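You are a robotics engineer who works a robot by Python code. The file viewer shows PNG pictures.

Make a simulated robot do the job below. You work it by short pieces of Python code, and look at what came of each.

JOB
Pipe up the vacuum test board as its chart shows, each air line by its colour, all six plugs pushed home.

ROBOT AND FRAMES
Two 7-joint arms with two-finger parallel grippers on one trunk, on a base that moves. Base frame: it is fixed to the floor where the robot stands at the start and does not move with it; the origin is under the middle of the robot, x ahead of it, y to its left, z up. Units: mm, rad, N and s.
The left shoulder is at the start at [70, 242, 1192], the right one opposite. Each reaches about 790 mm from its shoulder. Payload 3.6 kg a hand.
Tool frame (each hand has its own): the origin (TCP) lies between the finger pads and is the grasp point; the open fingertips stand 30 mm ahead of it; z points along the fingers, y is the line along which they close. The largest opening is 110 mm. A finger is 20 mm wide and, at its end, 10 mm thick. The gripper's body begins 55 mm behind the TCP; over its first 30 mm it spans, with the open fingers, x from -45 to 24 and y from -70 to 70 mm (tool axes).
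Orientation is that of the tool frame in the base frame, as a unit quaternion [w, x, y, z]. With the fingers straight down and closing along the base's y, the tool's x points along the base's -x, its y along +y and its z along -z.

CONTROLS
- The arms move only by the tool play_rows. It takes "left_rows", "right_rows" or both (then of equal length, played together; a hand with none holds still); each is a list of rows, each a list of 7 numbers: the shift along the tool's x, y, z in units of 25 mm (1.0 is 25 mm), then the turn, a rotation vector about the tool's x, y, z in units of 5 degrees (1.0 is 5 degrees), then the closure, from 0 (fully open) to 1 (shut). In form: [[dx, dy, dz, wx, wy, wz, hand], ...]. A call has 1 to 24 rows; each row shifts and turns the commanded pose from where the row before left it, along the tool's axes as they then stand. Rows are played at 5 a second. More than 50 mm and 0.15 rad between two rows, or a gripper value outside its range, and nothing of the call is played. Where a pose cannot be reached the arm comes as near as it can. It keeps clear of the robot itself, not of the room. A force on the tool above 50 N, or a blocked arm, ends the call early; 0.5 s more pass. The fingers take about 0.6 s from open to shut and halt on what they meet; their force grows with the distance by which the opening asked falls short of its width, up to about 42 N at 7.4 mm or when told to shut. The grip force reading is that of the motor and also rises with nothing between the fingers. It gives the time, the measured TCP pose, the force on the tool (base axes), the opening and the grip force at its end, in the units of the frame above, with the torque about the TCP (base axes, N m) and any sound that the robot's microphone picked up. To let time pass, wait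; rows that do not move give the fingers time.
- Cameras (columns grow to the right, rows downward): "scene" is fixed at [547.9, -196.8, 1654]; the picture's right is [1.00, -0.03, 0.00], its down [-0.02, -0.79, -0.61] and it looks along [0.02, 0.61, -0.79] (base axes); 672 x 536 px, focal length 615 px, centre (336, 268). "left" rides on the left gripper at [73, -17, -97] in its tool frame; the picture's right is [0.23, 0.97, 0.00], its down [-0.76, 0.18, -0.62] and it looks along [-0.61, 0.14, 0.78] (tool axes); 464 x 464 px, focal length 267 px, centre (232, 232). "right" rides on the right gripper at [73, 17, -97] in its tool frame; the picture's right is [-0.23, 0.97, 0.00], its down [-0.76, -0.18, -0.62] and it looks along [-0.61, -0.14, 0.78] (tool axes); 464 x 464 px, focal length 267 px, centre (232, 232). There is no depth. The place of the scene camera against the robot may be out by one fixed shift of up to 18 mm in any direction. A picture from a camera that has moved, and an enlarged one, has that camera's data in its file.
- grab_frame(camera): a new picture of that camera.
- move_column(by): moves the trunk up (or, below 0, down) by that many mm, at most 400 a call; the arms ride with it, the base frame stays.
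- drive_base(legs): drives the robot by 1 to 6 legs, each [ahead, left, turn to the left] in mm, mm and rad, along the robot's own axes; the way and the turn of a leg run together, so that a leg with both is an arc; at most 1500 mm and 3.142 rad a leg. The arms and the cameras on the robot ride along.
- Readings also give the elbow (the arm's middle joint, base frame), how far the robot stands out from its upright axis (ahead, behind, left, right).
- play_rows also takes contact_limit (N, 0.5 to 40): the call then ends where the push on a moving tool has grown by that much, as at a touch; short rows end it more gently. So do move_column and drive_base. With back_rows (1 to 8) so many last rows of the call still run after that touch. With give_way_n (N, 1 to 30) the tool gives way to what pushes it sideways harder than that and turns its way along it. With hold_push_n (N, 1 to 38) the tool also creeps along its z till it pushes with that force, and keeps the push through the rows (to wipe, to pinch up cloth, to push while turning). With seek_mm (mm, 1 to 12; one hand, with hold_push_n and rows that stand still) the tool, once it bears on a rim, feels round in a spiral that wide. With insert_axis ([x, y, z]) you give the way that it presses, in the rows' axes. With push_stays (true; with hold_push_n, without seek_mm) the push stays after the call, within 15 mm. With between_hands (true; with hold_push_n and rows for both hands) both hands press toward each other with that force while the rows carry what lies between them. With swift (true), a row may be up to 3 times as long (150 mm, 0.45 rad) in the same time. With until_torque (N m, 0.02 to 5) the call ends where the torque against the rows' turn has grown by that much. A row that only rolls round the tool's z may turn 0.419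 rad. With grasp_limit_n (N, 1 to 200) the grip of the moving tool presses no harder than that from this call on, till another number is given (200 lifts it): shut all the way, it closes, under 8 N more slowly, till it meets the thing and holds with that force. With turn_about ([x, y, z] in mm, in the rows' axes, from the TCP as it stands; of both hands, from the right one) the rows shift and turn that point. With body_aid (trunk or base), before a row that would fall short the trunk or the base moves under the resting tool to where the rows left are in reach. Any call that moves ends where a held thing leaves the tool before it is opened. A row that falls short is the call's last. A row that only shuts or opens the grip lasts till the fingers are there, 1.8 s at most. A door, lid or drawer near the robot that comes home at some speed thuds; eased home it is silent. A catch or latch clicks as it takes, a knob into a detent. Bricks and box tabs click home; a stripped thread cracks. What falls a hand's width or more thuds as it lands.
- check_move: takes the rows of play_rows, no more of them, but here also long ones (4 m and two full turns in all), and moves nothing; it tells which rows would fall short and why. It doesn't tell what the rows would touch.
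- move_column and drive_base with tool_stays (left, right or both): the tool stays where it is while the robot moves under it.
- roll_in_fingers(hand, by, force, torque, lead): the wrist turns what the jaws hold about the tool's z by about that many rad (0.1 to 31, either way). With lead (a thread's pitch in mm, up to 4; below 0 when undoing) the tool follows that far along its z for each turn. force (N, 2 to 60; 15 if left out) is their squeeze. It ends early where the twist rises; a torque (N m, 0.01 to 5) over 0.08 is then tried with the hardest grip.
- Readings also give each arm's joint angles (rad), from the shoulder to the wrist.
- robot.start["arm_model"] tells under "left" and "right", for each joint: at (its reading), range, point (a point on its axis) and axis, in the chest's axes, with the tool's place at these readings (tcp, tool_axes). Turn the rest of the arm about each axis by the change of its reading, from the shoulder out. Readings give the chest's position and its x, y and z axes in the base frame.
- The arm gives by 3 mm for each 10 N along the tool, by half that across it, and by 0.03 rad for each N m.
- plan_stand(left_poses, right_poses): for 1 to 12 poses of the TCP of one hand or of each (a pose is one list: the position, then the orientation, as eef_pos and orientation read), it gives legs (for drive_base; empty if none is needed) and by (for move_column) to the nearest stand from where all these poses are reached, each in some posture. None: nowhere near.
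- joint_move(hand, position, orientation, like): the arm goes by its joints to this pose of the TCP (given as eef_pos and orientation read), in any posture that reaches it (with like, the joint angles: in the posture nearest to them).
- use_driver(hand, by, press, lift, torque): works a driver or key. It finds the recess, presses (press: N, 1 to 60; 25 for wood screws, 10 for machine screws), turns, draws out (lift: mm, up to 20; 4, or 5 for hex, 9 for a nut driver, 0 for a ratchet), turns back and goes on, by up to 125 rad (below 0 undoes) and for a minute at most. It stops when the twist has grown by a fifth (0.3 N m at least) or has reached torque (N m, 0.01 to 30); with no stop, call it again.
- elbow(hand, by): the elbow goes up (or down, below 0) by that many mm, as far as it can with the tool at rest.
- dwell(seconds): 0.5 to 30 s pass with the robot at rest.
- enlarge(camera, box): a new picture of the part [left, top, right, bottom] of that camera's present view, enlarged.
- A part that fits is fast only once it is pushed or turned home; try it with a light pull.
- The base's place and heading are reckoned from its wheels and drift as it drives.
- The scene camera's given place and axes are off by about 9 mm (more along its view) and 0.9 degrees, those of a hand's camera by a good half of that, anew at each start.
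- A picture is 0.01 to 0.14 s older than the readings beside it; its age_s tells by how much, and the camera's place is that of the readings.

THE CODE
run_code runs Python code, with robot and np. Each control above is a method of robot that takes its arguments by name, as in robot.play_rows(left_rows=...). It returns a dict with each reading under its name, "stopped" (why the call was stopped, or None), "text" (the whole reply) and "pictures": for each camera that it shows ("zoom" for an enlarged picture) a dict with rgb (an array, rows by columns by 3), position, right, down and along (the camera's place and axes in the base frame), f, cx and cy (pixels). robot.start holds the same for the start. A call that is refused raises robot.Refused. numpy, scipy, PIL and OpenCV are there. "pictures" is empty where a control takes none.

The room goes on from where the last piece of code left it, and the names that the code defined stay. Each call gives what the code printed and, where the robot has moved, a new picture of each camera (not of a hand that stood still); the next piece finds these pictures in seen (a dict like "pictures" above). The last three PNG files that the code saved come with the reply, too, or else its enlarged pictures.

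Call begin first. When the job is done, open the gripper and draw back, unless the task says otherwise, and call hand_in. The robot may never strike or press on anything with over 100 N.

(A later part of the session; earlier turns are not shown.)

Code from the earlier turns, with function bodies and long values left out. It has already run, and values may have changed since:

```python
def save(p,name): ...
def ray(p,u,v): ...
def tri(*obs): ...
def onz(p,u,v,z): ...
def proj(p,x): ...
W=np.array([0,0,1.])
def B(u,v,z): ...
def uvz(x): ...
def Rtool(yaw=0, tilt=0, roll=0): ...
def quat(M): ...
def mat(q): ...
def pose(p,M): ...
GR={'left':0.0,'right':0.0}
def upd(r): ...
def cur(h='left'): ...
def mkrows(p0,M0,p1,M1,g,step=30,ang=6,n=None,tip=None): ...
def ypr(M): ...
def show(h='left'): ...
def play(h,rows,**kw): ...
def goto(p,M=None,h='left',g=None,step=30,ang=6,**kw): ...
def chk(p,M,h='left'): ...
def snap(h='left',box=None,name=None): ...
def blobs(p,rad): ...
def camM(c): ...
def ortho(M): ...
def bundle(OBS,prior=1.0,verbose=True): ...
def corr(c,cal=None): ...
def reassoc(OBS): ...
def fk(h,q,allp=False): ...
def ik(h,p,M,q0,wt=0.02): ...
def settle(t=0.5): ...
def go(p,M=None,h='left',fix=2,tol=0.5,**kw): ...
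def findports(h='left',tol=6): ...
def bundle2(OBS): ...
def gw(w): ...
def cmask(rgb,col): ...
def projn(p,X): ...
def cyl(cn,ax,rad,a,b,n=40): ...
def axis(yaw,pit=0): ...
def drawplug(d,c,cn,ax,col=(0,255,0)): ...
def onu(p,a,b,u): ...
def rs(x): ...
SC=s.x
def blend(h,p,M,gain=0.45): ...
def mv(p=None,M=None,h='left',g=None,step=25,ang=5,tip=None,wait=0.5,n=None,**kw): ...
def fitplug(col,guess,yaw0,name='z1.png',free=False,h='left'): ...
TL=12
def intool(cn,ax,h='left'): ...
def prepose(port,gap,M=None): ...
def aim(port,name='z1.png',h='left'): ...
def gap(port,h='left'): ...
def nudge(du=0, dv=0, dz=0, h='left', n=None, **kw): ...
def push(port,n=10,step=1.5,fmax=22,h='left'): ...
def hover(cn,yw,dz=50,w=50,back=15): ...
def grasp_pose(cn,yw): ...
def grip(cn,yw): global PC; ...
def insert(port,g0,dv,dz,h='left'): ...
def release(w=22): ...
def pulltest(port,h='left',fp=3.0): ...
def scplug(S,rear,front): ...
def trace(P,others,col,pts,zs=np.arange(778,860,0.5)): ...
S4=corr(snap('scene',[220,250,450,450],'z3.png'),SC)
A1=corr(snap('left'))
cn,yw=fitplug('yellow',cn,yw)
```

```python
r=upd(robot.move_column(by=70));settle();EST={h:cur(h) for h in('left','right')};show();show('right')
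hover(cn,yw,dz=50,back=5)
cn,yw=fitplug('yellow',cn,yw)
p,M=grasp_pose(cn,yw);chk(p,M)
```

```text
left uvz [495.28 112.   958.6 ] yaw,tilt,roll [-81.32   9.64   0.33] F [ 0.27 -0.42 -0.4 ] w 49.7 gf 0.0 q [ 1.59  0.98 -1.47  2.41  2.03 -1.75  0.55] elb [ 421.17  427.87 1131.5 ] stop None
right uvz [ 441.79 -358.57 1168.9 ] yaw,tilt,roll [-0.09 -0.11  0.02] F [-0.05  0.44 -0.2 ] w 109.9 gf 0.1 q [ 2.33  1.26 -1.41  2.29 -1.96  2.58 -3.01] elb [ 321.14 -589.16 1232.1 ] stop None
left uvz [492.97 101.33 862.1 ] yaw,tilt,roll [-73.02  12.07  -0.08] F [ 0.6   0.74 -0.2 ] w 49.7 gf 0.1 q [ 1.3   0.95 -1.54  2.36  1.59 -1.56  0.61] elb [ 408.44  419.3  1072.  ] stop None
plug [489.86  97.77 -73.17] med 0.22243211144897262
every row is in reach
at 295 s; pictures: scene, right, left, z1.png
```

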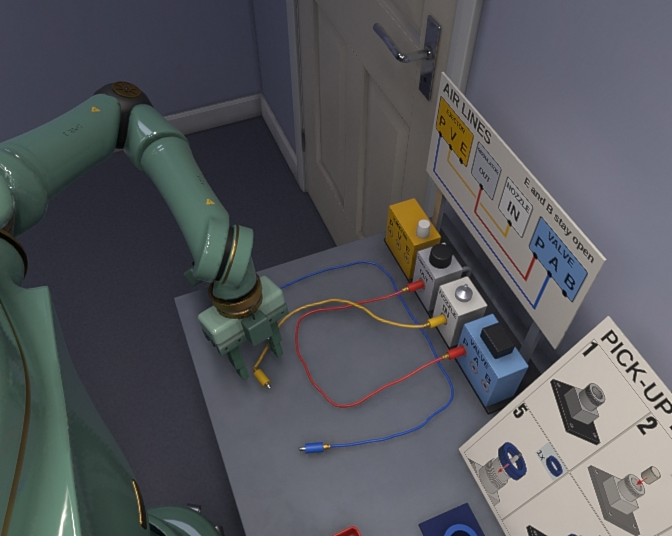

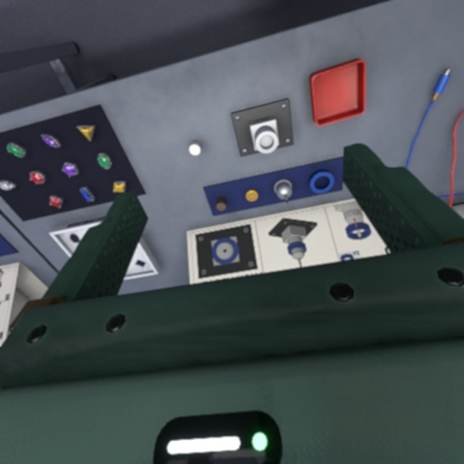

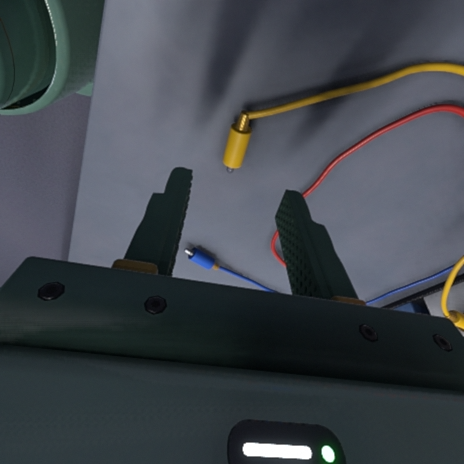

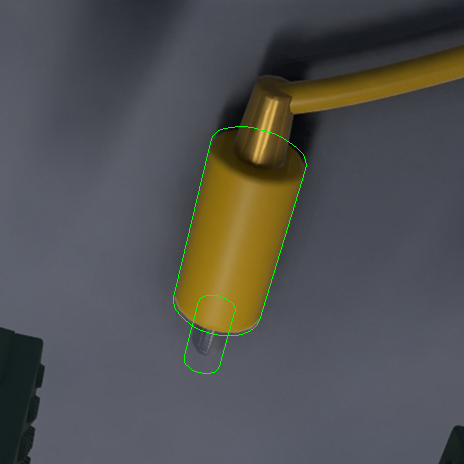

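```python
cn=cn+axis(yw)*0.4
p,M=grasp_pose(cn,yw)
mv(p+W*22,M,g=gw(26),step=10);mv(p,M,step=4,contact_limit=4);show()
grip(cn,yw)
g0=snap('left',[190,140,290,240],'z1.png')
mv(B(500,110,880),Rtool(-65,TL),step=10)
mv(B(520,235,900),Rtool(-30,TL),step=10);show()
_=snap('scene',[220,220,450,420],'z3.png')
```

```text
left uvz [489.14 105.34 811.7 ] yaw,tilt,roll [-73.02  12.07  -0.08] F [-0.39 -0.18  0.  ] w 25.6 gf 0.0 q [ 1.17  0.94 -1.57  2.29  1.41 -1.47  0.54] elb [ 398.89  418.62 1051.5 ] stop None
left uvz [488.35 105.52 812.3 ] yaw,tilt,roll [-73.03  12.12  -0.18] F [-0.13 -0.06 -0.7 ] w 12.6 gf 42.2 q [ 1.17  0.94 -1.57  2.29  1.41 -1.47  0.54] elb [ 395.09  418.45 1047.8 ] stop None
PC [-2.38  0.6  26.11]
left uvz [520.08 233.98 902.9 ] yaw,tilt,roll [-29.91  12.07   0.29] F [-1.06  0.29 -0.4 ] w 12.6 gf 42.3 q [ 1.35  1.36 -1.44  2.37  1.66 -1.51  0.96] elb [ 311.4   484.84 1126.9 ] stop None
at 307 s; pictures: scene, left, z1.png, z3.png
```

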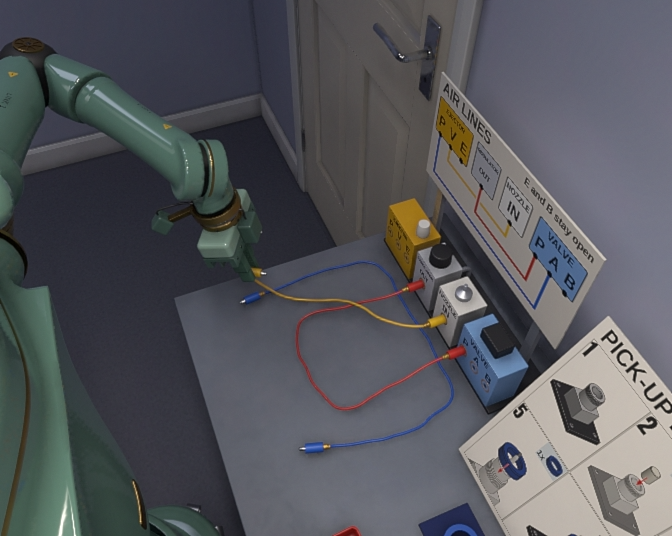

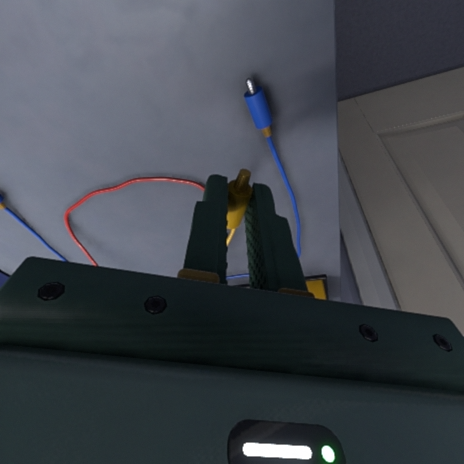

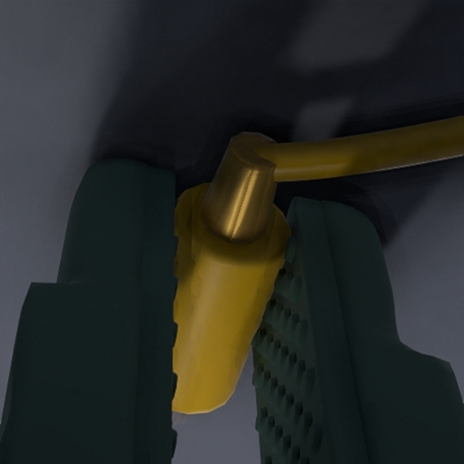

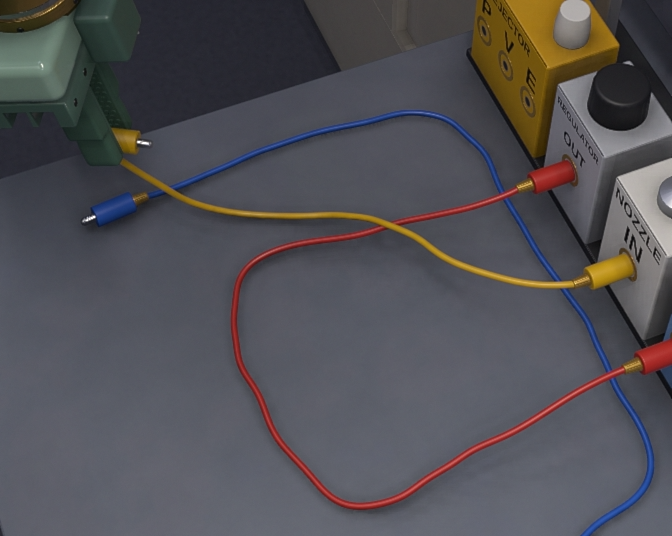

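```python
mv(B(560,275,900),Rtool(10,TL),step=10)
mv(B(670,270,905),Rtool(10,TL),step=10);show()
_=snap('scene',[220,220,450,420],'z3.png')
g1=snap('left',[190,140,290,240],'z1.png')
```

```text
left uvz [668.53 268.55 903.7 ] yaw,tilt,roll [ 9.86 12.18  0.14] F [-0.27 -0.43 -0.3 ] w 12.6 gf 42.0 q [ 1.45  1.04 -1.42  1.8   1.73 -1.65  1.45] elb [ 401.14  438.82 1111.  ] stop None
at 312 s; pictures: scene, left, z3.png, z1.png
```

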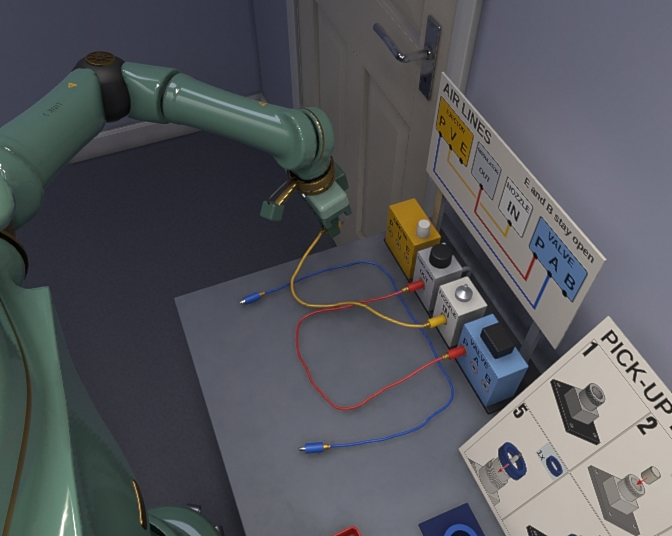

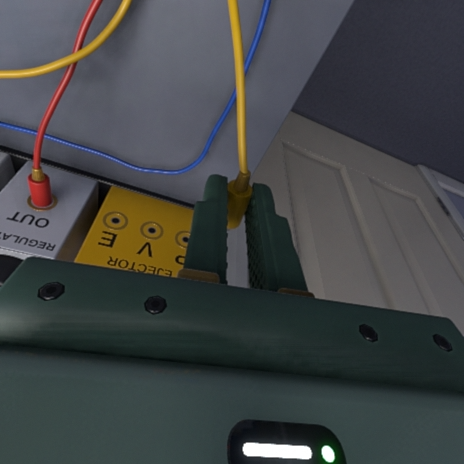

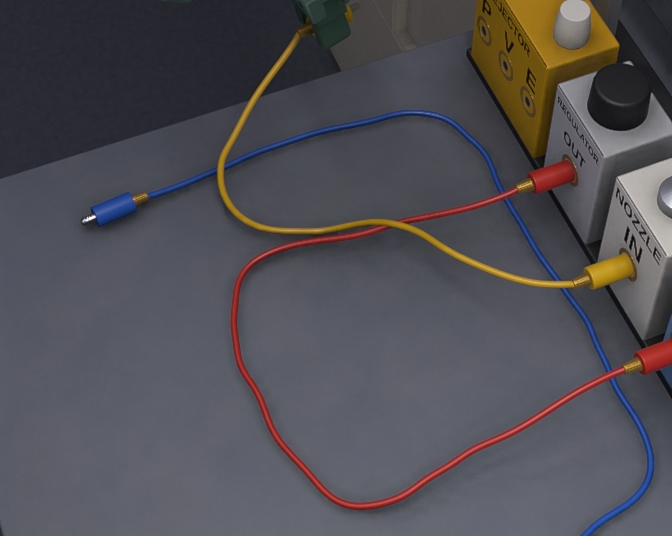

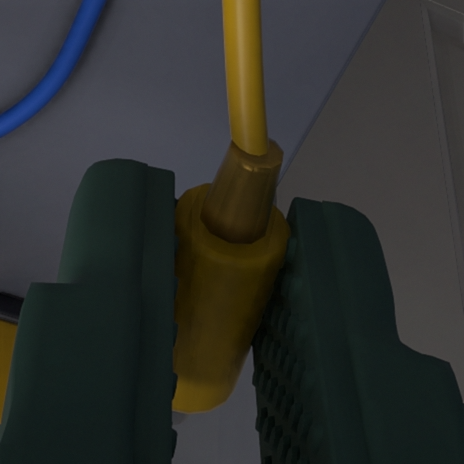

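```python
PC=np.array([-2.1,0.6,25.4]);DZ=1.2
mv(B(680,190,900),Rtool(10,TL),step=10)
mv(B(700,200,865),Rtool(5,TL),step=10)
p,M=prepose('EV',12);mv(p+W*DZ,M,step=8);show()
e=aim('EV')
_=snap('scene',[220,220,450,420],'z3.png')
```

```text
left uvz [741.98 230.05 855.4 ] yaw,tilt,roll [ 0.95 12.25 -0.11] F [-0.41  0.05 -0.6 ] w 12.6 gf 42.5 q [ 1.38  0.77 -1.39  1.42  1.64 -1.53  1.13] elb [ 456.79  379.66 1079.5 ] stop None
EE seen minus model [-0.01  0.45 -0.1 ]
gap 12.4 port minus aim (u,v,z) [-0.02  1.68 -2.36]
at 320 s; pictures: scene, left, z1.png, z3.png
```

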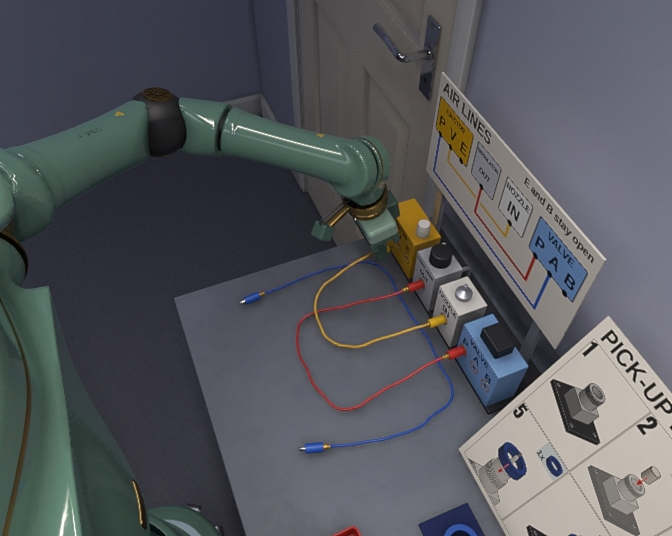

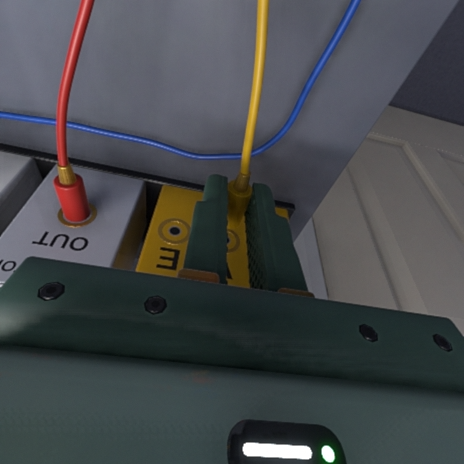

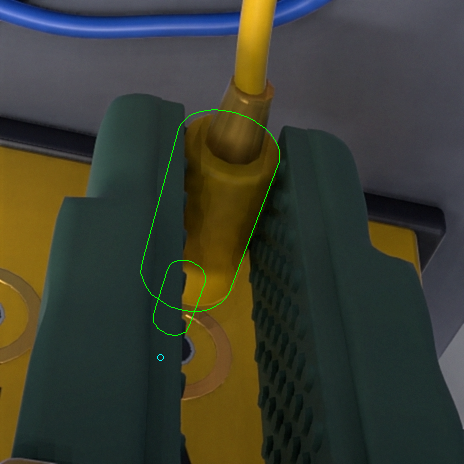

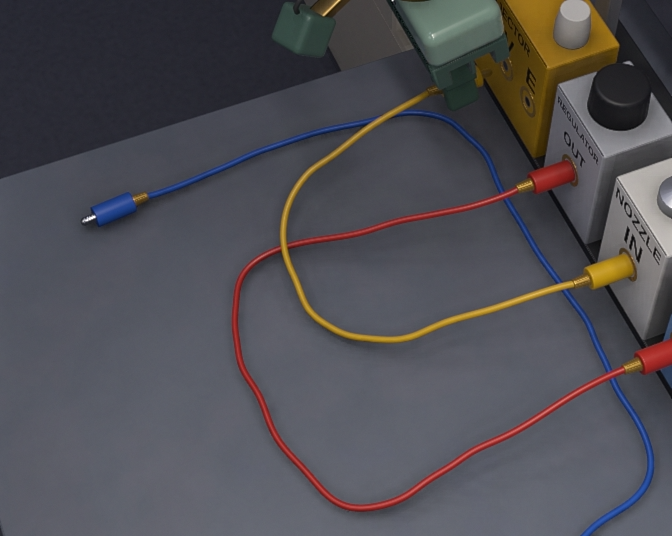

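```python
g=insert('EV',12.4,1.3,-1.7)
z=snap('left',[180,150,300,270],'z1.png')
```

```text
tip gap 3.9 side [-0.67 -1.02] F [ 0.67  0.07 -0.2 ] T [ 0.01 -0.   -0.03] w 12.6
tip gap 4.1 side [-1.41  0.08] F [1.   0.37 0.2 ] T [ 0.01 -0.01  0.  ] w 12.6
tip gap 2.0 side [ 0.11 -0.5 ] F [ 0.1  -0.57 -0.2 ] T [-0.   -0.01  0.02] w 12.6
tip gap -0.3 side [-0.81 -1.43] F [-1.8  -1.67 -0.3 ] T [ 0.    0.03 -0.06] w 12.6
tip gap -0.7 side [-0.15 -0.69] F [-3.81 -1.88  0.7 ] T [-0.03  0.03 -0.04] w 12.6
tip gap -1.6 side [-0.77 -1.99] F [-6.02 -0.94  1.4 ] T [-0.    0.08  0.  ] w 12.6
tip gap -2.3 side [-1.69 -1.59] F [-7.43 -0.73  1.1 ] T [-0.    0.14  0.01] w 12.6
tip gap -1.9 side [-1.55 -1.72] F [-8.85 -2.23  0.3 ] T [-0.04  0.24 -0.09] w 12.6
tip gap -3.2 side [ 0.03 -1.62] F [-12.56  -1.58   2.3 ] T [-0.02  0.27 -0.05] w 12.6
tip gap -5.6 side [-1.49 -1.02] F [-8.77 -0.87 -0.2 ] T [-0.04  0.24 -0.03] w 12.6
SOUND ['heard: snap']
tip gap -6.5 side [-1.35 -0.52] F [-9.87 -2.38 -0.8 ] T [-0.03  0.25  0.  ] w 12.6
tip gap -7.4 side [-0.17 -0.37] F [-11.27   0.71   1.4 ] T [-0.03  0.24 -0.03] w 12.6
tip gap -7.5 side [-0.14 -0.41] F [-12.83  -0.31  -1.  ] T [-0.02  0.33 -0.01] w 12.6
tip gap -7.5 side [-0.03 -0.42] F [-17.24  -0.68  -1.  ] T [0.01 0.49 0.03] w 12.6
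tip gap -7.6 side [-0.13 -0.46] F [-25.15  -0.69  -1.2 ] T [-0.04  0.63  0.1 ] w 12.6
at 335 s; pictures: scene, left, z1.png
```

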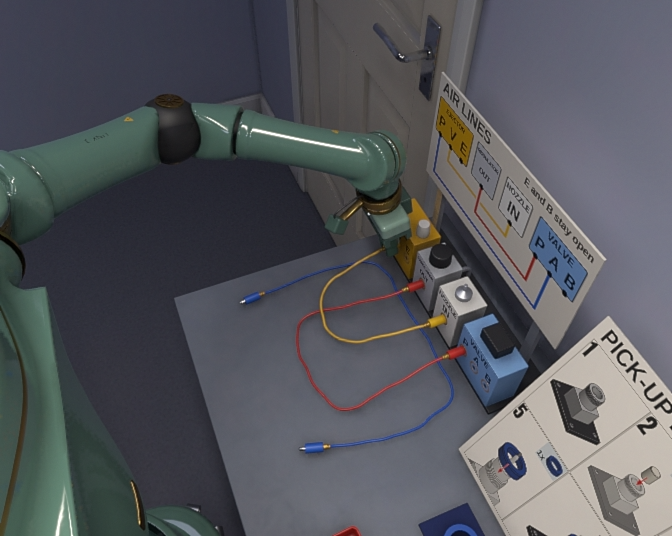

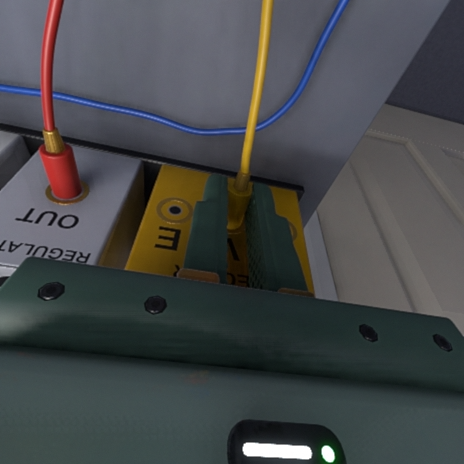

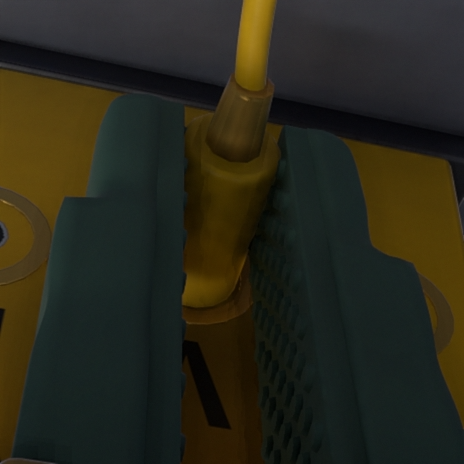

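```python
if pulltest('EV'):
    release()
    mv(B(680,200,930),Rtool(0,TL),g=gw(70))
    mv(B(600,-60,960),Rtool(0,30));show()
A1=corr(snap('left',name='z1.png'))
Sf=corr(snap('scene'),SC)
print(uvz(onz(Sf,459,450,780)))
S5=corr(snap('scene',[220,220,480,480],'z3.png'),SC)
```

```text
tip gap -7.6 side [-0.13 -0.46] F [-25.15  -0.69  -1.2 ] T [-0.04  0.63  0.1 ] w 12.6
tip gap -7.6 side [-0.09 -0.46] F [-19.04  -1.5    0.2 ] T [-0.03  0.54  0.05] w 12.6
tip gap -7.5 side [-0.17 -0.46] F [-8.1   0.05 -2.1 ] T [-0.01  0.32  0.05] w 12.6
tip gap -7.4 side [-0.03 -0.44] F [-2.34  2.59 -1.1 ] T [0.05 0.14 0.06] w 12.6
tip gap -7.4 side [ 0.02 -0.39] F [ 1.77  0.72 -0.7 ] T [0.05 0.   0.05] w 12.6
tip gap -7.4 side [ 0.02 -0.39] F [ 2.61  1.26 -0.9 ] T [ 0.05 -0.01  0.03] w 12.6
tip gap -7.5 side [ 0.02 -0.51] F [2.13 0.27 0.9 ] T [ 0.01 -0.04  0.03] w 12.6
tip gap -7.4 side [-0.02 -0.46] F [ 3.77 -1.63  0.7 ] T [-0.03 -0.14 -0.06] w 12.6
tip gap -7.4 side [-0.07 -0.47] F [ 1.66 -0.41  1.5 ] T [-0.03 -0.1   0.01] w 12.6
left uvz [761.76 230.95 852.7 ] yaw,tilt,roll [ 0.48 12.13 -0.04] F [-1.32  0.18  0.1 ] w 22.3 gf 0.1 q [ 1.39  0.7  -1.37  1.29  1.65 -1.53  1.05] elb [ 466.73  362.35 1079.6 ] stop None
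left uvz [752.01 230.87 893.5 ] yaw,tilt,roll [ 0.48 12.13 -0.04] F [0.07 0.19 0.3 ] w 22.3 gf 0.1 q [ 1.45  0.76 -1.36  1.4   1.73 -1.64  1.14] elb [ 464.41  374.66 1096.8 ] stop None
left uvz [601.84 -58.39 959.7 ] yaw,tilt,roll [ 0.12 29.8  -0.15] F [ 0.12 -0.26  0.2 ] w 69.6 gf 0.1 q [ 1.71  0.24 -1.65  2.    1.64 -1.97  2.42] elb [ 532.47  230.28 1146.2 ] stop None
[ 721.99 -114.22  780.  ]
at 353 s; pictures: scene, left, z1.png, z3.png
```

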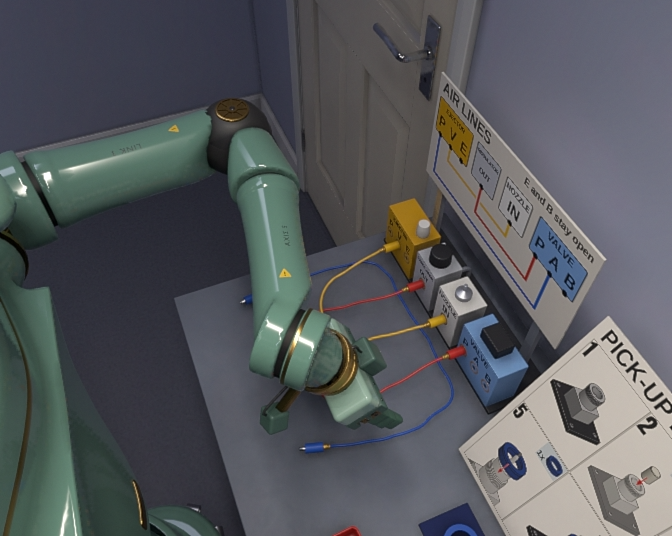

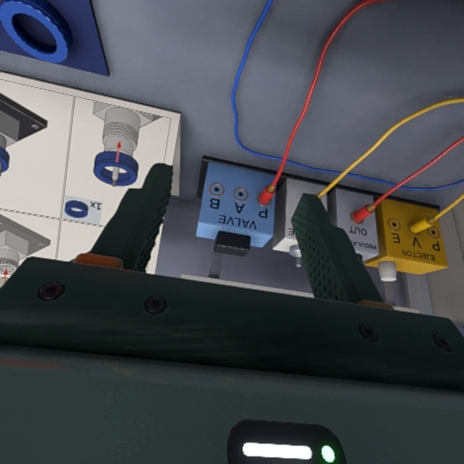

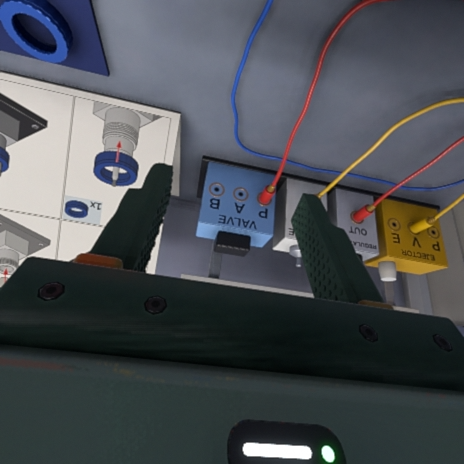

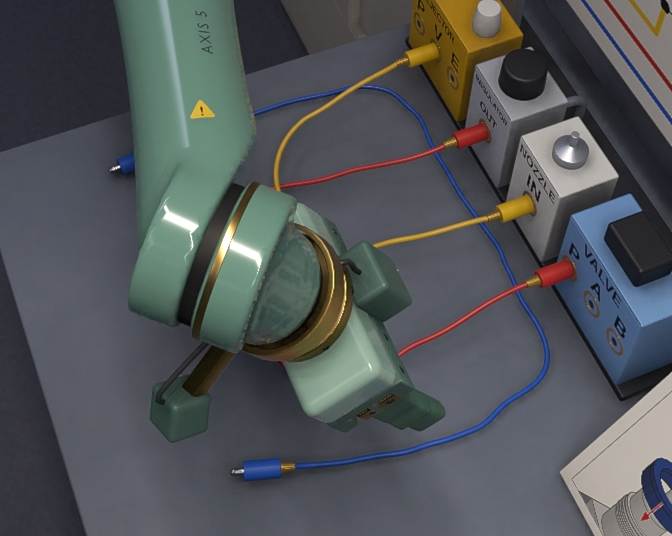

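```python
cn,yw=scplug(S5,(281,468),(244,470));yw-=360;print(yw)
mv(B(550,-35,920),Rtool(-10,TL),g=gw(50))
def seq(pts,h='left',step=25,ang=6):
    p0,M0=EST[h];rows=[]
    for p,M in pts:
        rows+=mkrows(p0,M0,p,M,GR[h],step,ang);p0,M0=p,M
    return rows
pts=[(B(545,-35,910),Rtool(-70,6)),(B(540,-38,900),Rtool(-140,6)),(B(535,-40,890),Rtool(yw,TL)),grasp_pose(cn,yw)]
rows=seq(pts,step=40,ang=12);print(len(rows),robot.check_move(left_rows=rows)['text'])
```

```text
[529.45 -37.02 787.  ] 161.61898103962028
-198.38101896037972
19 every row is in reach
at 355 s; pictures: scene, left
```

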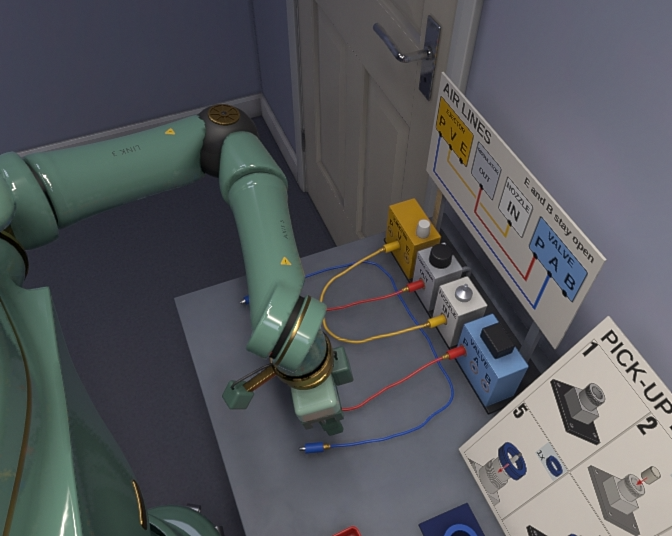

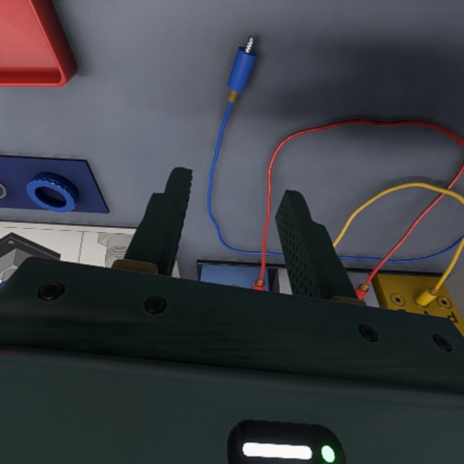

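```python
for p,M in pts[:3]: mv(p,M,wait=0.5)
hover(cn,yw,back=10)
cn,yw=fitplug('blue',cn,yw)
```

```text
left uvz [536.97 -38.27 861.8 ] yaw,tilt,roll [161.7   12.06  -0.01] F [ 0.02 -0.22  0.3 ] w 49.9 gf 0.0 q [ 1.17  0.21 -1.27  1.72  2.15 -2.42 -1.12] elb [ 490.29  220.39 1000.4 ] stop None
plug [ 530.05  -36.3  -196.07] med 0.06890617768764913
at 367 s; pictures: scene, left, z1.png
```

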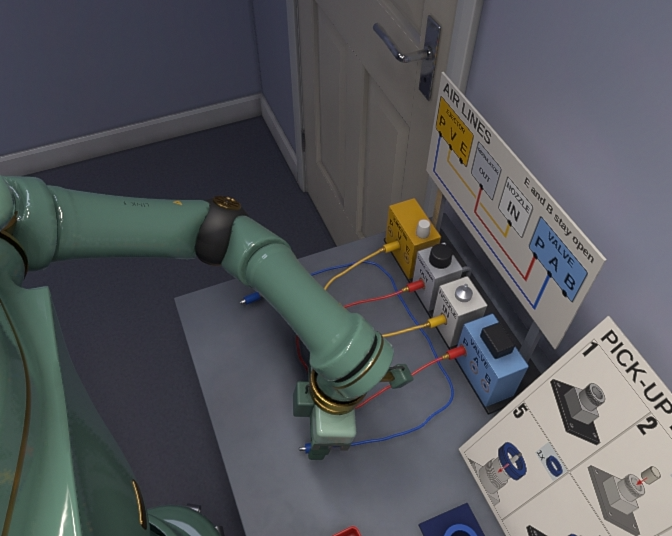

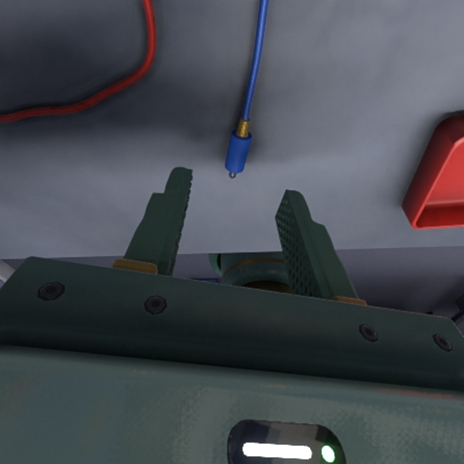

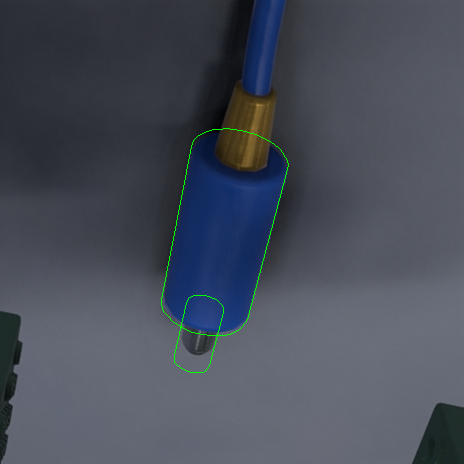

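```python
p,M=grasp_pose(cn,yw)
mv(p+W*22,M,g=gw(26),step=10);mv(p,M,step=4,contact_limit=4);show()
grip(cn,yw)
g0=snap('left',[190,140,290,240],'z1.png')
mv(B(560,-50,890),step=10)
mv(B(580,-60,910),Rtool(-130,TL))
mv(B(600,-60,915),Rtool(-65,TL))
mv(B(630,-45,915),Rtool(0,TL));show()
g1=snap('left',[190,140,290,240],'z2.png')
_=snap('scene',[280,280,520,500],'z3.png')
```

```text
left uvz [537.7  -39.73 811.  ] yaw,tilt,roll [164.11  12.17  -0.16] F [0.29 0.21 0.1 ] w 25.6 gf 0.2 q [ 1.02  0.19 -1.22  1.65  1.96 -2.4  -1.21] elb [463.17 216.16 963.7 ] stop None
left uvz [537.76 -39.86 810.9 ] yaw,tilt,roll [164.01  11.95  -0.02] F [-0.32  0.01  0.5 ] w 12.6 gf 41.9 q [ 1.02  0.2  -1.22  1.65  1.96 -2.4  -1.21] elb [465.87 217.39 960.8 ] stop None
PC [-3.01  0.6  25.21]
left uvz [629.78 -43.46 914.3 ] yaw,tilt,roll [ 0.35 11.98 -0.23] F [0.7  0.16 0.9 ] w 12.6 gf 42.1 q [ 1.55  0.28 -1.53  1.73  1.78 -1.9   2.06] elb [ 526.82  239.99 1099.8 ] stop None
at 387 s; pictures: scene, left, z1.png, z2.png, z3.png
```

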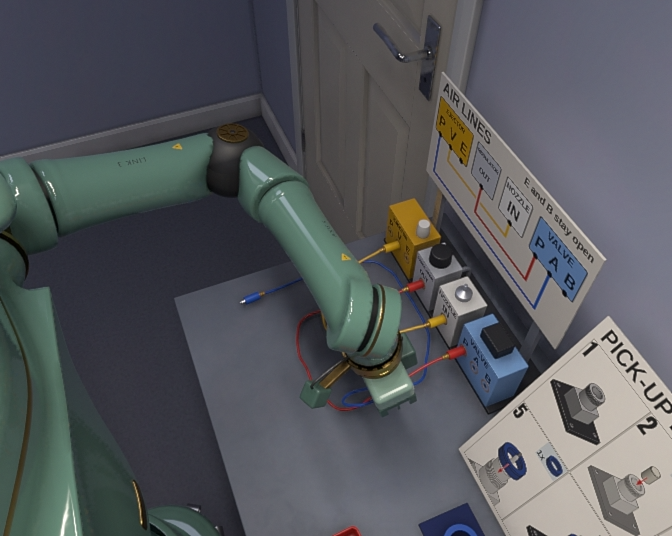

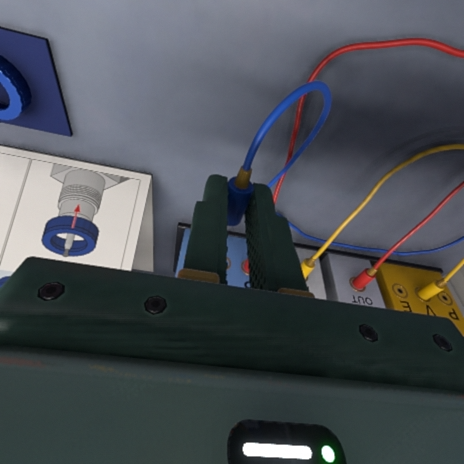

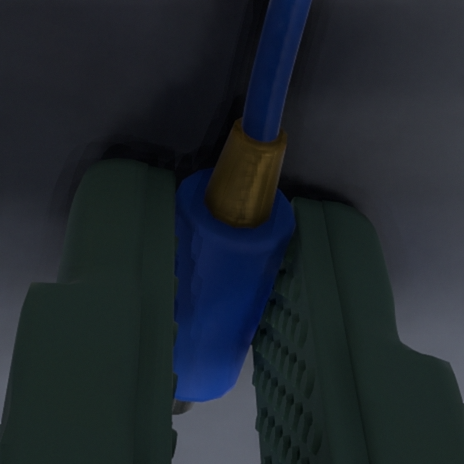

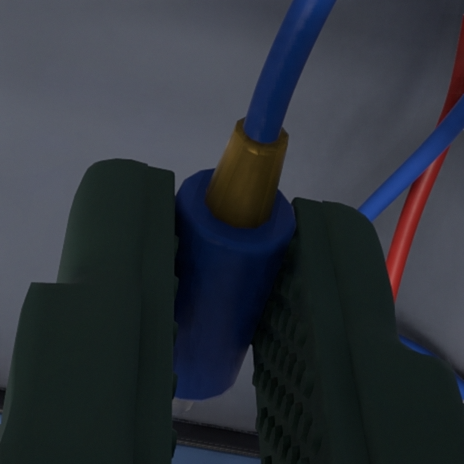

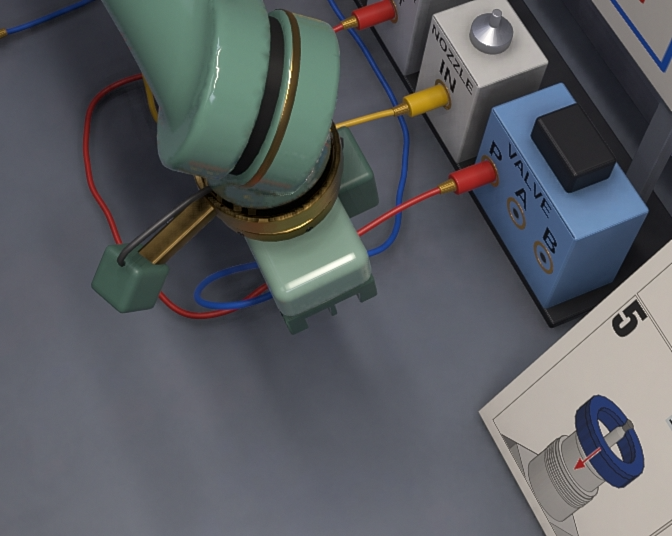

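```python
PC=np.array([-0.7,0.6,25.0]);DZ=0.8
mv(B(700,-38,885),Rtool(0,TL),step=10)
p,M=prepose('VA',22);mv(p+W*DZ,M,step=6,contact_limit=5)
p,M=prepose('VA',12);mv(p+W*DZ,M,step=4,contact_limit=5);show()
e=aim('VA')
_=snap('scene',[280,280,520,500],'z3.png')
```

```text
left uvz [746.22 -26.98 851.8 ] yaw,tilt,roll [ 0.76 12.09  0.29] F [-0.28 -0.75  0.3 ] w 12.6 gf 41.9 q [ 1.43  0.13 -1.44  1.12  1.58 -1.67  1.52] elb [ 522.34  194.24 1065.5 ] stop None
VB seen minus model [-0.01  0.95 -0.77]
gap 12.9 port minus aim (u,v,z) [-0.02  2.    0.41]
at 394 s; pictures: scene, left, z1.png, z3.png
```

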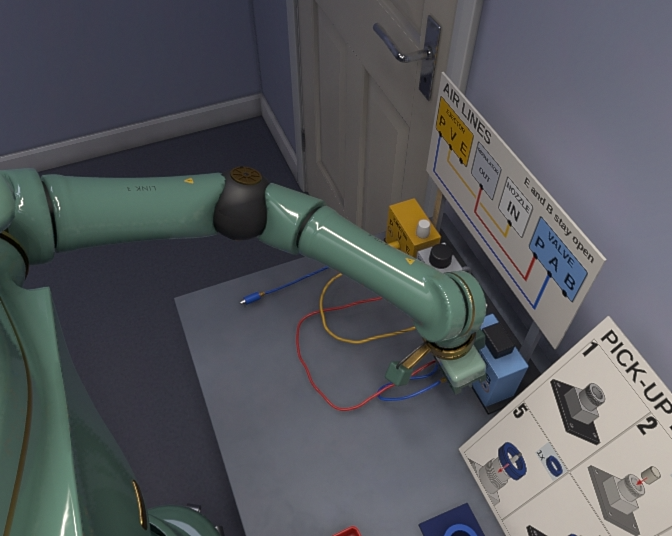

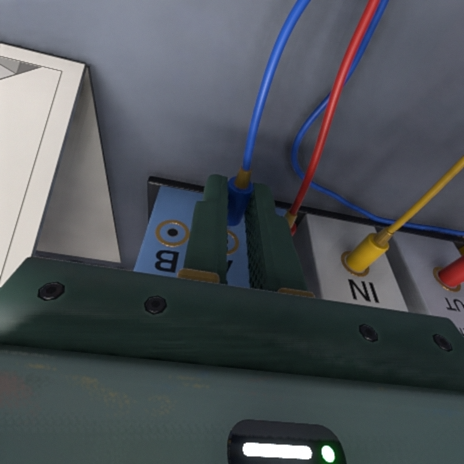

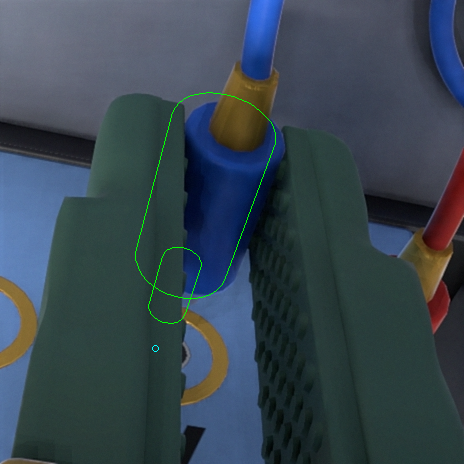

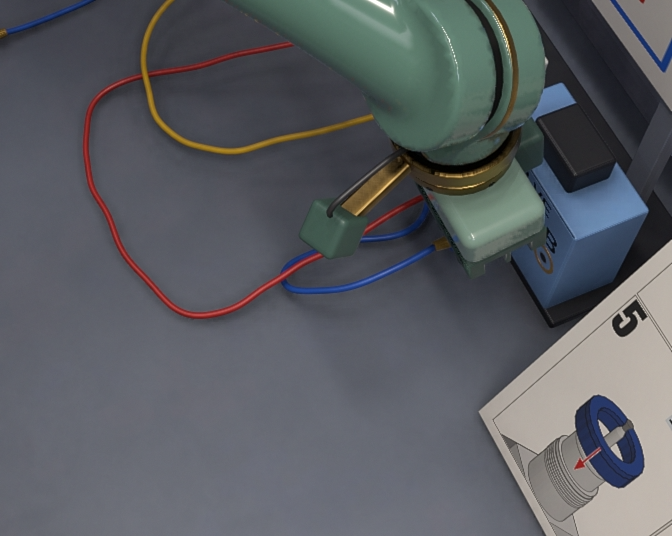

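```python
g=insert('VA',12.9,0.1,0.6)
z=snap('left',[180,150,300,270],'z1.png')
```

```text
tip gap 3.5 side [-1.52  0.89] F [-0.26 -0.12 -0.1 ] T [-0.   -0.01  0.02] w 12.6
tip gap 3.7 side [-0.51 -0.81] F [ 0.66 -0.25  0.6 ] T [0.01 0.03 0.03] w 12.6
tip gap 1.5 side [-0.18 -2.31] F [-1.45 -0.74  0.9 ] T [-0.02 -0.05 -0.02] w 12.6
tip gap 1.0 side [ 1.12 -1.32] F [-1.99  0.11  1.5 ] T [-0.02 -0.02 -0.02] w 12.6
tip gap -0.5 side [-0.18 -2.05] F [-4.37  0.04  1.5 ] T [ 0.03  0.07 -0.02] w 12.6
tip gap -2.0 side [ 0.38 -1.42] F [-5.7 -0.1 -1.4] T [-0.05  0.2   0.  ] w 12.6
tip gap -2.5 side [ 0.38 -1.48] F [-6.92 -0.5   0.6 ] T [0.02 0.15 0.04] w 12.6
tip gap -2.7 side [-0.1 -0.5] F [-10.8    2.24   2.3 ] T [0.08 0.25 0.08] w 12.6
tip gap -5.6 side [ 0.82 -0.22] F [-8.22  1.17  0.1 ] T [0.04 0.21 0.01] w 12.6
SOUND ['heard: snap']
tip gap -7.5 side [-0.37 -1.96] F [-7.    0.71 -0.7 ] T [0.03 0.22 0.08] w 12.6
tip gap -8.5 side [-0.42 -1.6 ] F [-11.79   1.33   0.1 ] T [0.03 0.31 0.08] w 12.6
tip gap -8.6 side [-0.32 -1.62] F [-17.26   0.4   -1.9 ] T [0.02 0.51 0.04] w 12.6
tip gap -8.6 side [-0.34 -1.58] F [-20.47   2.67   0.7 ] T [0.06 0.56 0.07] w 12.6
at 409 s; pictures: scene, left, z1.png
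```

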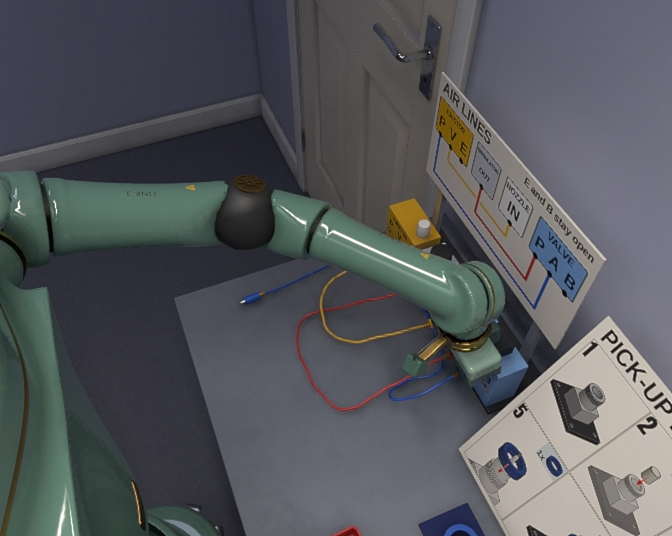

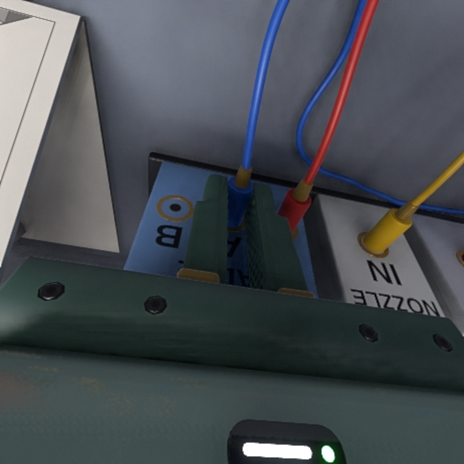

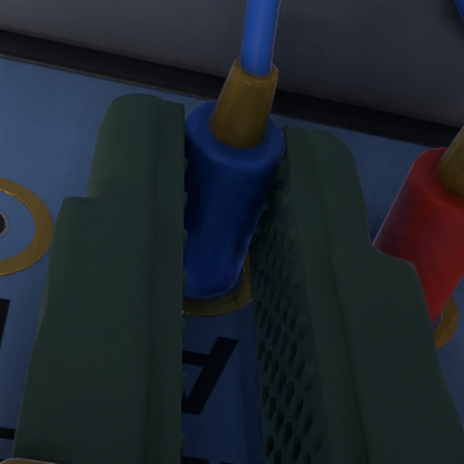

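```python
if pulltest('VA'):
    release(20)
    mv(B(680,-10,930),Rtool(0,TL),g=gw(50))
    mv(B(560,150,930),Rtool(-30,TL));show()
S5=corr(snap('scene',[220,220,480,480],'z3.png'),SC)
cn,yw=scplug(S4,(132,123),(97,135));yw=yw-360 if yw>0 else yw;print(yw)
pts=[(B(545,230,910),Rtool(-80,6)),(B(540,240,900),Rtool(-130,6)),(B(535,246,890),Rtool(yw,TL)),grasp_pose(cn,yw)]
rows=seq(pts,step=40,ang=12);print(len(rows),robot.check_move(left_rows=rows)['text'])
```

```text
tip gap -8.6 side [-0.34 -1.58] F [-20.47   2.67   0.7 ] T [0.06 0.56 0.07] w 12.6
tip gap -8.6 side [-0.38 -1.63] F [-10.93  -1.23  -0.2 ] T [-0.02  0.43 -0.02] w 12.6
tip gap -8.5 side [-0.3  -1.61] F [-2.21 -0.77  1.3 ] T [-0.05  0.07 -0.06] w 12.6
tip gap -8.5 side [-0.36 -1.67] F [-1.97 -0.12 -1.8 ] T [-0.05  0.15  0.  ] w 12.6
tip gap -8.5 side [-0.46 -1.68] F [ 0.06 -2.69  0.8 ] T [-0.09  0.02 -0.05] w 12.6
tip gap -8.4 side [-0.32 -1.58] F [ 2.01 -0.33  1.6 ] T [ 0.01 -0.1   0.02] w 12.6
tip gap -7.7 side [ 0.51 -1.38] F [ 8.08 -3.79 -1.4 ] T [-0.06 -0.16 -0.06] w 12.6
tip gap -7.7 side [ 0.42 -1.38] F [ 2.55 -1.17 -0.2 ] T [-0.02 -0.05 -0.01] w 12.6
left uvz [766.18 -24.76 854.1 ] yaw,tilt,roll [ 0.6  12.23 -0.19] F [ 0.46  0.36 -0.2 ] w 20.7 gf 0.0 q [ 1.43  0.09 -1.41  0.99  1.57 -1.64  1.42] elb [ 526.49  178.58 1071.1 ] stop None
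left uvz [760.27 -25.42 894.6 ] yaw,tilt,roll [ 0.6  12.23 -0.19] F [0.35 0.08 0.8 ] w 20.7 gf 0.1 q [ 1.49  0.13 -1.4   1.1   1.65 -1.75  1.51] elb [ 527.21  190.7  1088.3 ] stop None
left uvz [559.56 150.87 929.8 ] yaw,tilt,roll [-30.08  12.11  -0.15] F [-0.57 -0.1   0.5 ] w 50.6 gf 0.0 q [ 1.39  1.02 -1.33  2.28  1.81 -1.78  1.26] elb [ 402.79  432.11 1103.3 ] stop None
[522.37 246.2  787.  ] -178.15909763483393
-178.15909763483393
17 every row is in reach
at 425 s; pictures: scene, left, z3.png
```

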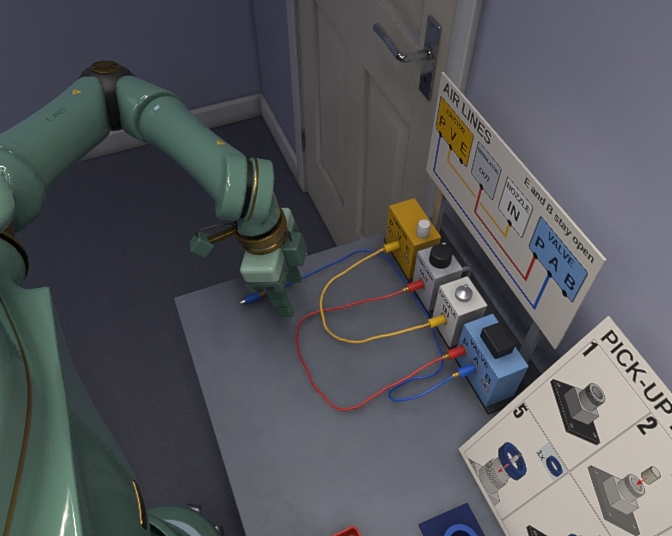

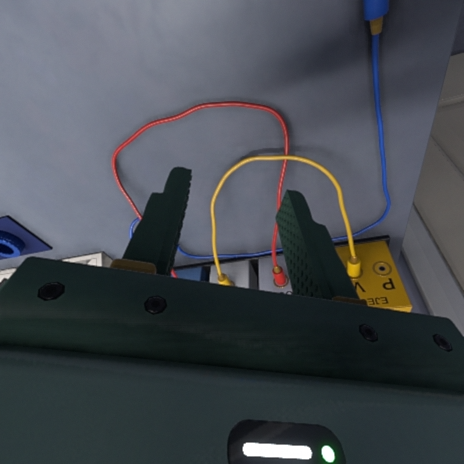

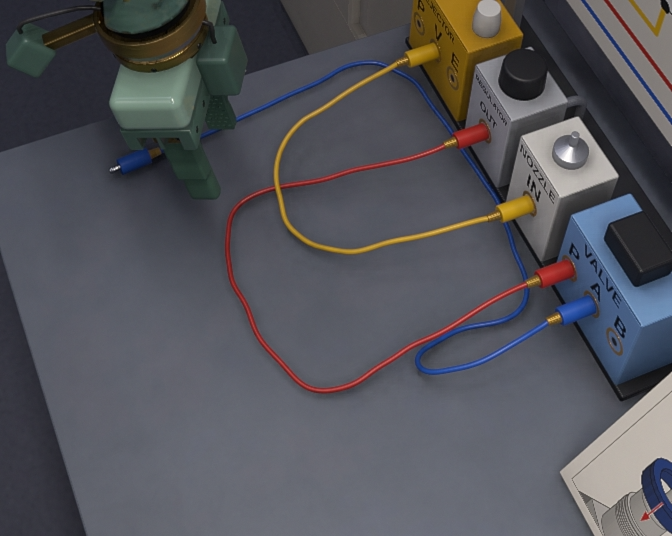

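```python
for p,M in pts[:3]: mv(p,M,wait=0.5)
hover(cn,yw,back=10)
cn,yw=fitplug('blue',cn,yw)
```

```text
left uvz [534.53 246.28 861.3 ] yaw,tilt,roll [-178.22   11.95    0.09] F [-0.64 -0.29  0.6 ] w 50.6 gf 0.0 q [ 1.1   1.1  -1.16  2.01  2.09 -2.04 -1.56] elb [ 366.73  449.3  1069.1 ] stop None
plug [ 519.9   247.85 -173.62] med 0.12834483545258396
at 435 s; pictures: scene, left, z1.png
```

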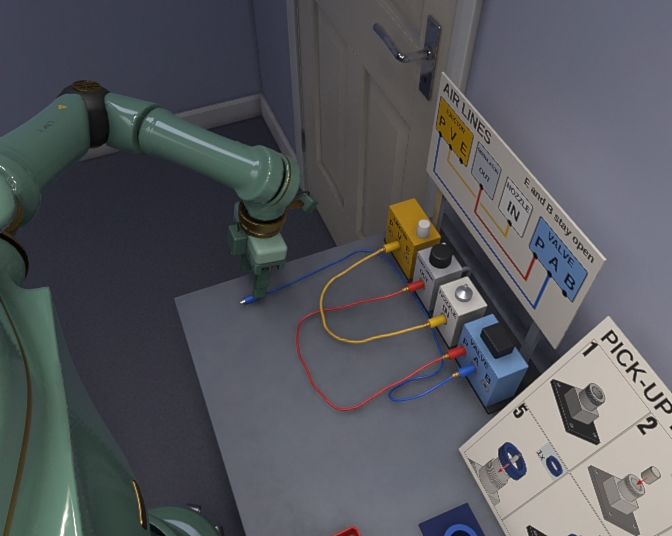

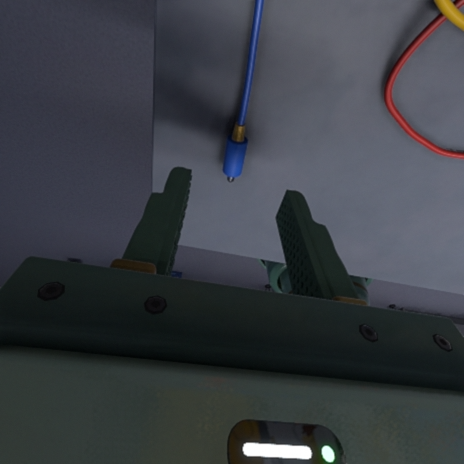

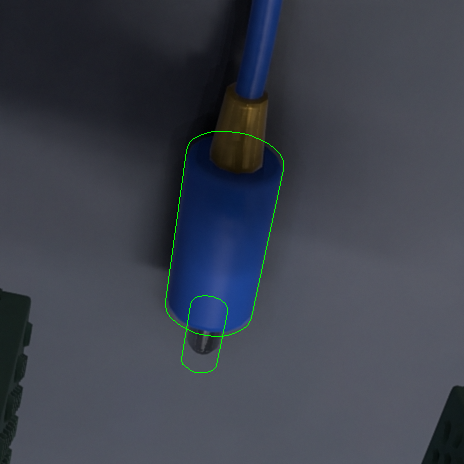

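```python
p,M=grasp_pose(cn,yw)
mv(p+W*22,M,g=gw(26),step=10);mv(p,M,step=4,contact_limit=4);show()
grip(cn,yw)
g0=snap('left',[190,140,290,240],'z1.png')
mv(B(555,248,890),step=10)
mv(B(575,248,910),Rtool(-115,TL))
mv(B(595,255,915),Rtool(-55,TL))
mv(B(615,270,915),Rtool(25,TL));show()
g1=snap('left',[190,140,290,240],'z2.png')
_=snap('scene',[220,180,480,420],'z3.png')
```

```text
left uvz [526.43 247.19 812.7 ] yaw,tilt,roll [-173.61   12.06    0.06] F [ 0.12 -0.26  0.3 ] w 25.4 gf 0.0 q [ 0.97  1.08 -1.16  1.96  1.93 -1.9  -1.6 ] elb [ 355.46  444.03 1046.6 ] stop None
left uvz [526.   249.16 813.1 ] yaw,tilt,roll [-173.61   12.06    0.06] F [-0.37  0.14  0.1 ] w 12.8 gf 42.0 q [ 0.97  1.08 -1.16  1.96  1.93 -1.9  -1.6 ] elb [ 356.43  446.33 1051.3 ] stop None
PC [-1.    0.6  26.59]
left uvz [616.12 270.09 914.7 ] yaw,tilt,roll [25.05 12.04 -0.09] F [0.63 0.83 0.3 ] w 12.8 gf 41.5 q [ 1.37  1.15 -1.32  2.03  1.76 -1.81  1.89] elb [ 373.11  455.76 1111.2 ] stop None
at 455 s; pictures: scene, left, z1.png, z2.png, z3.png
```

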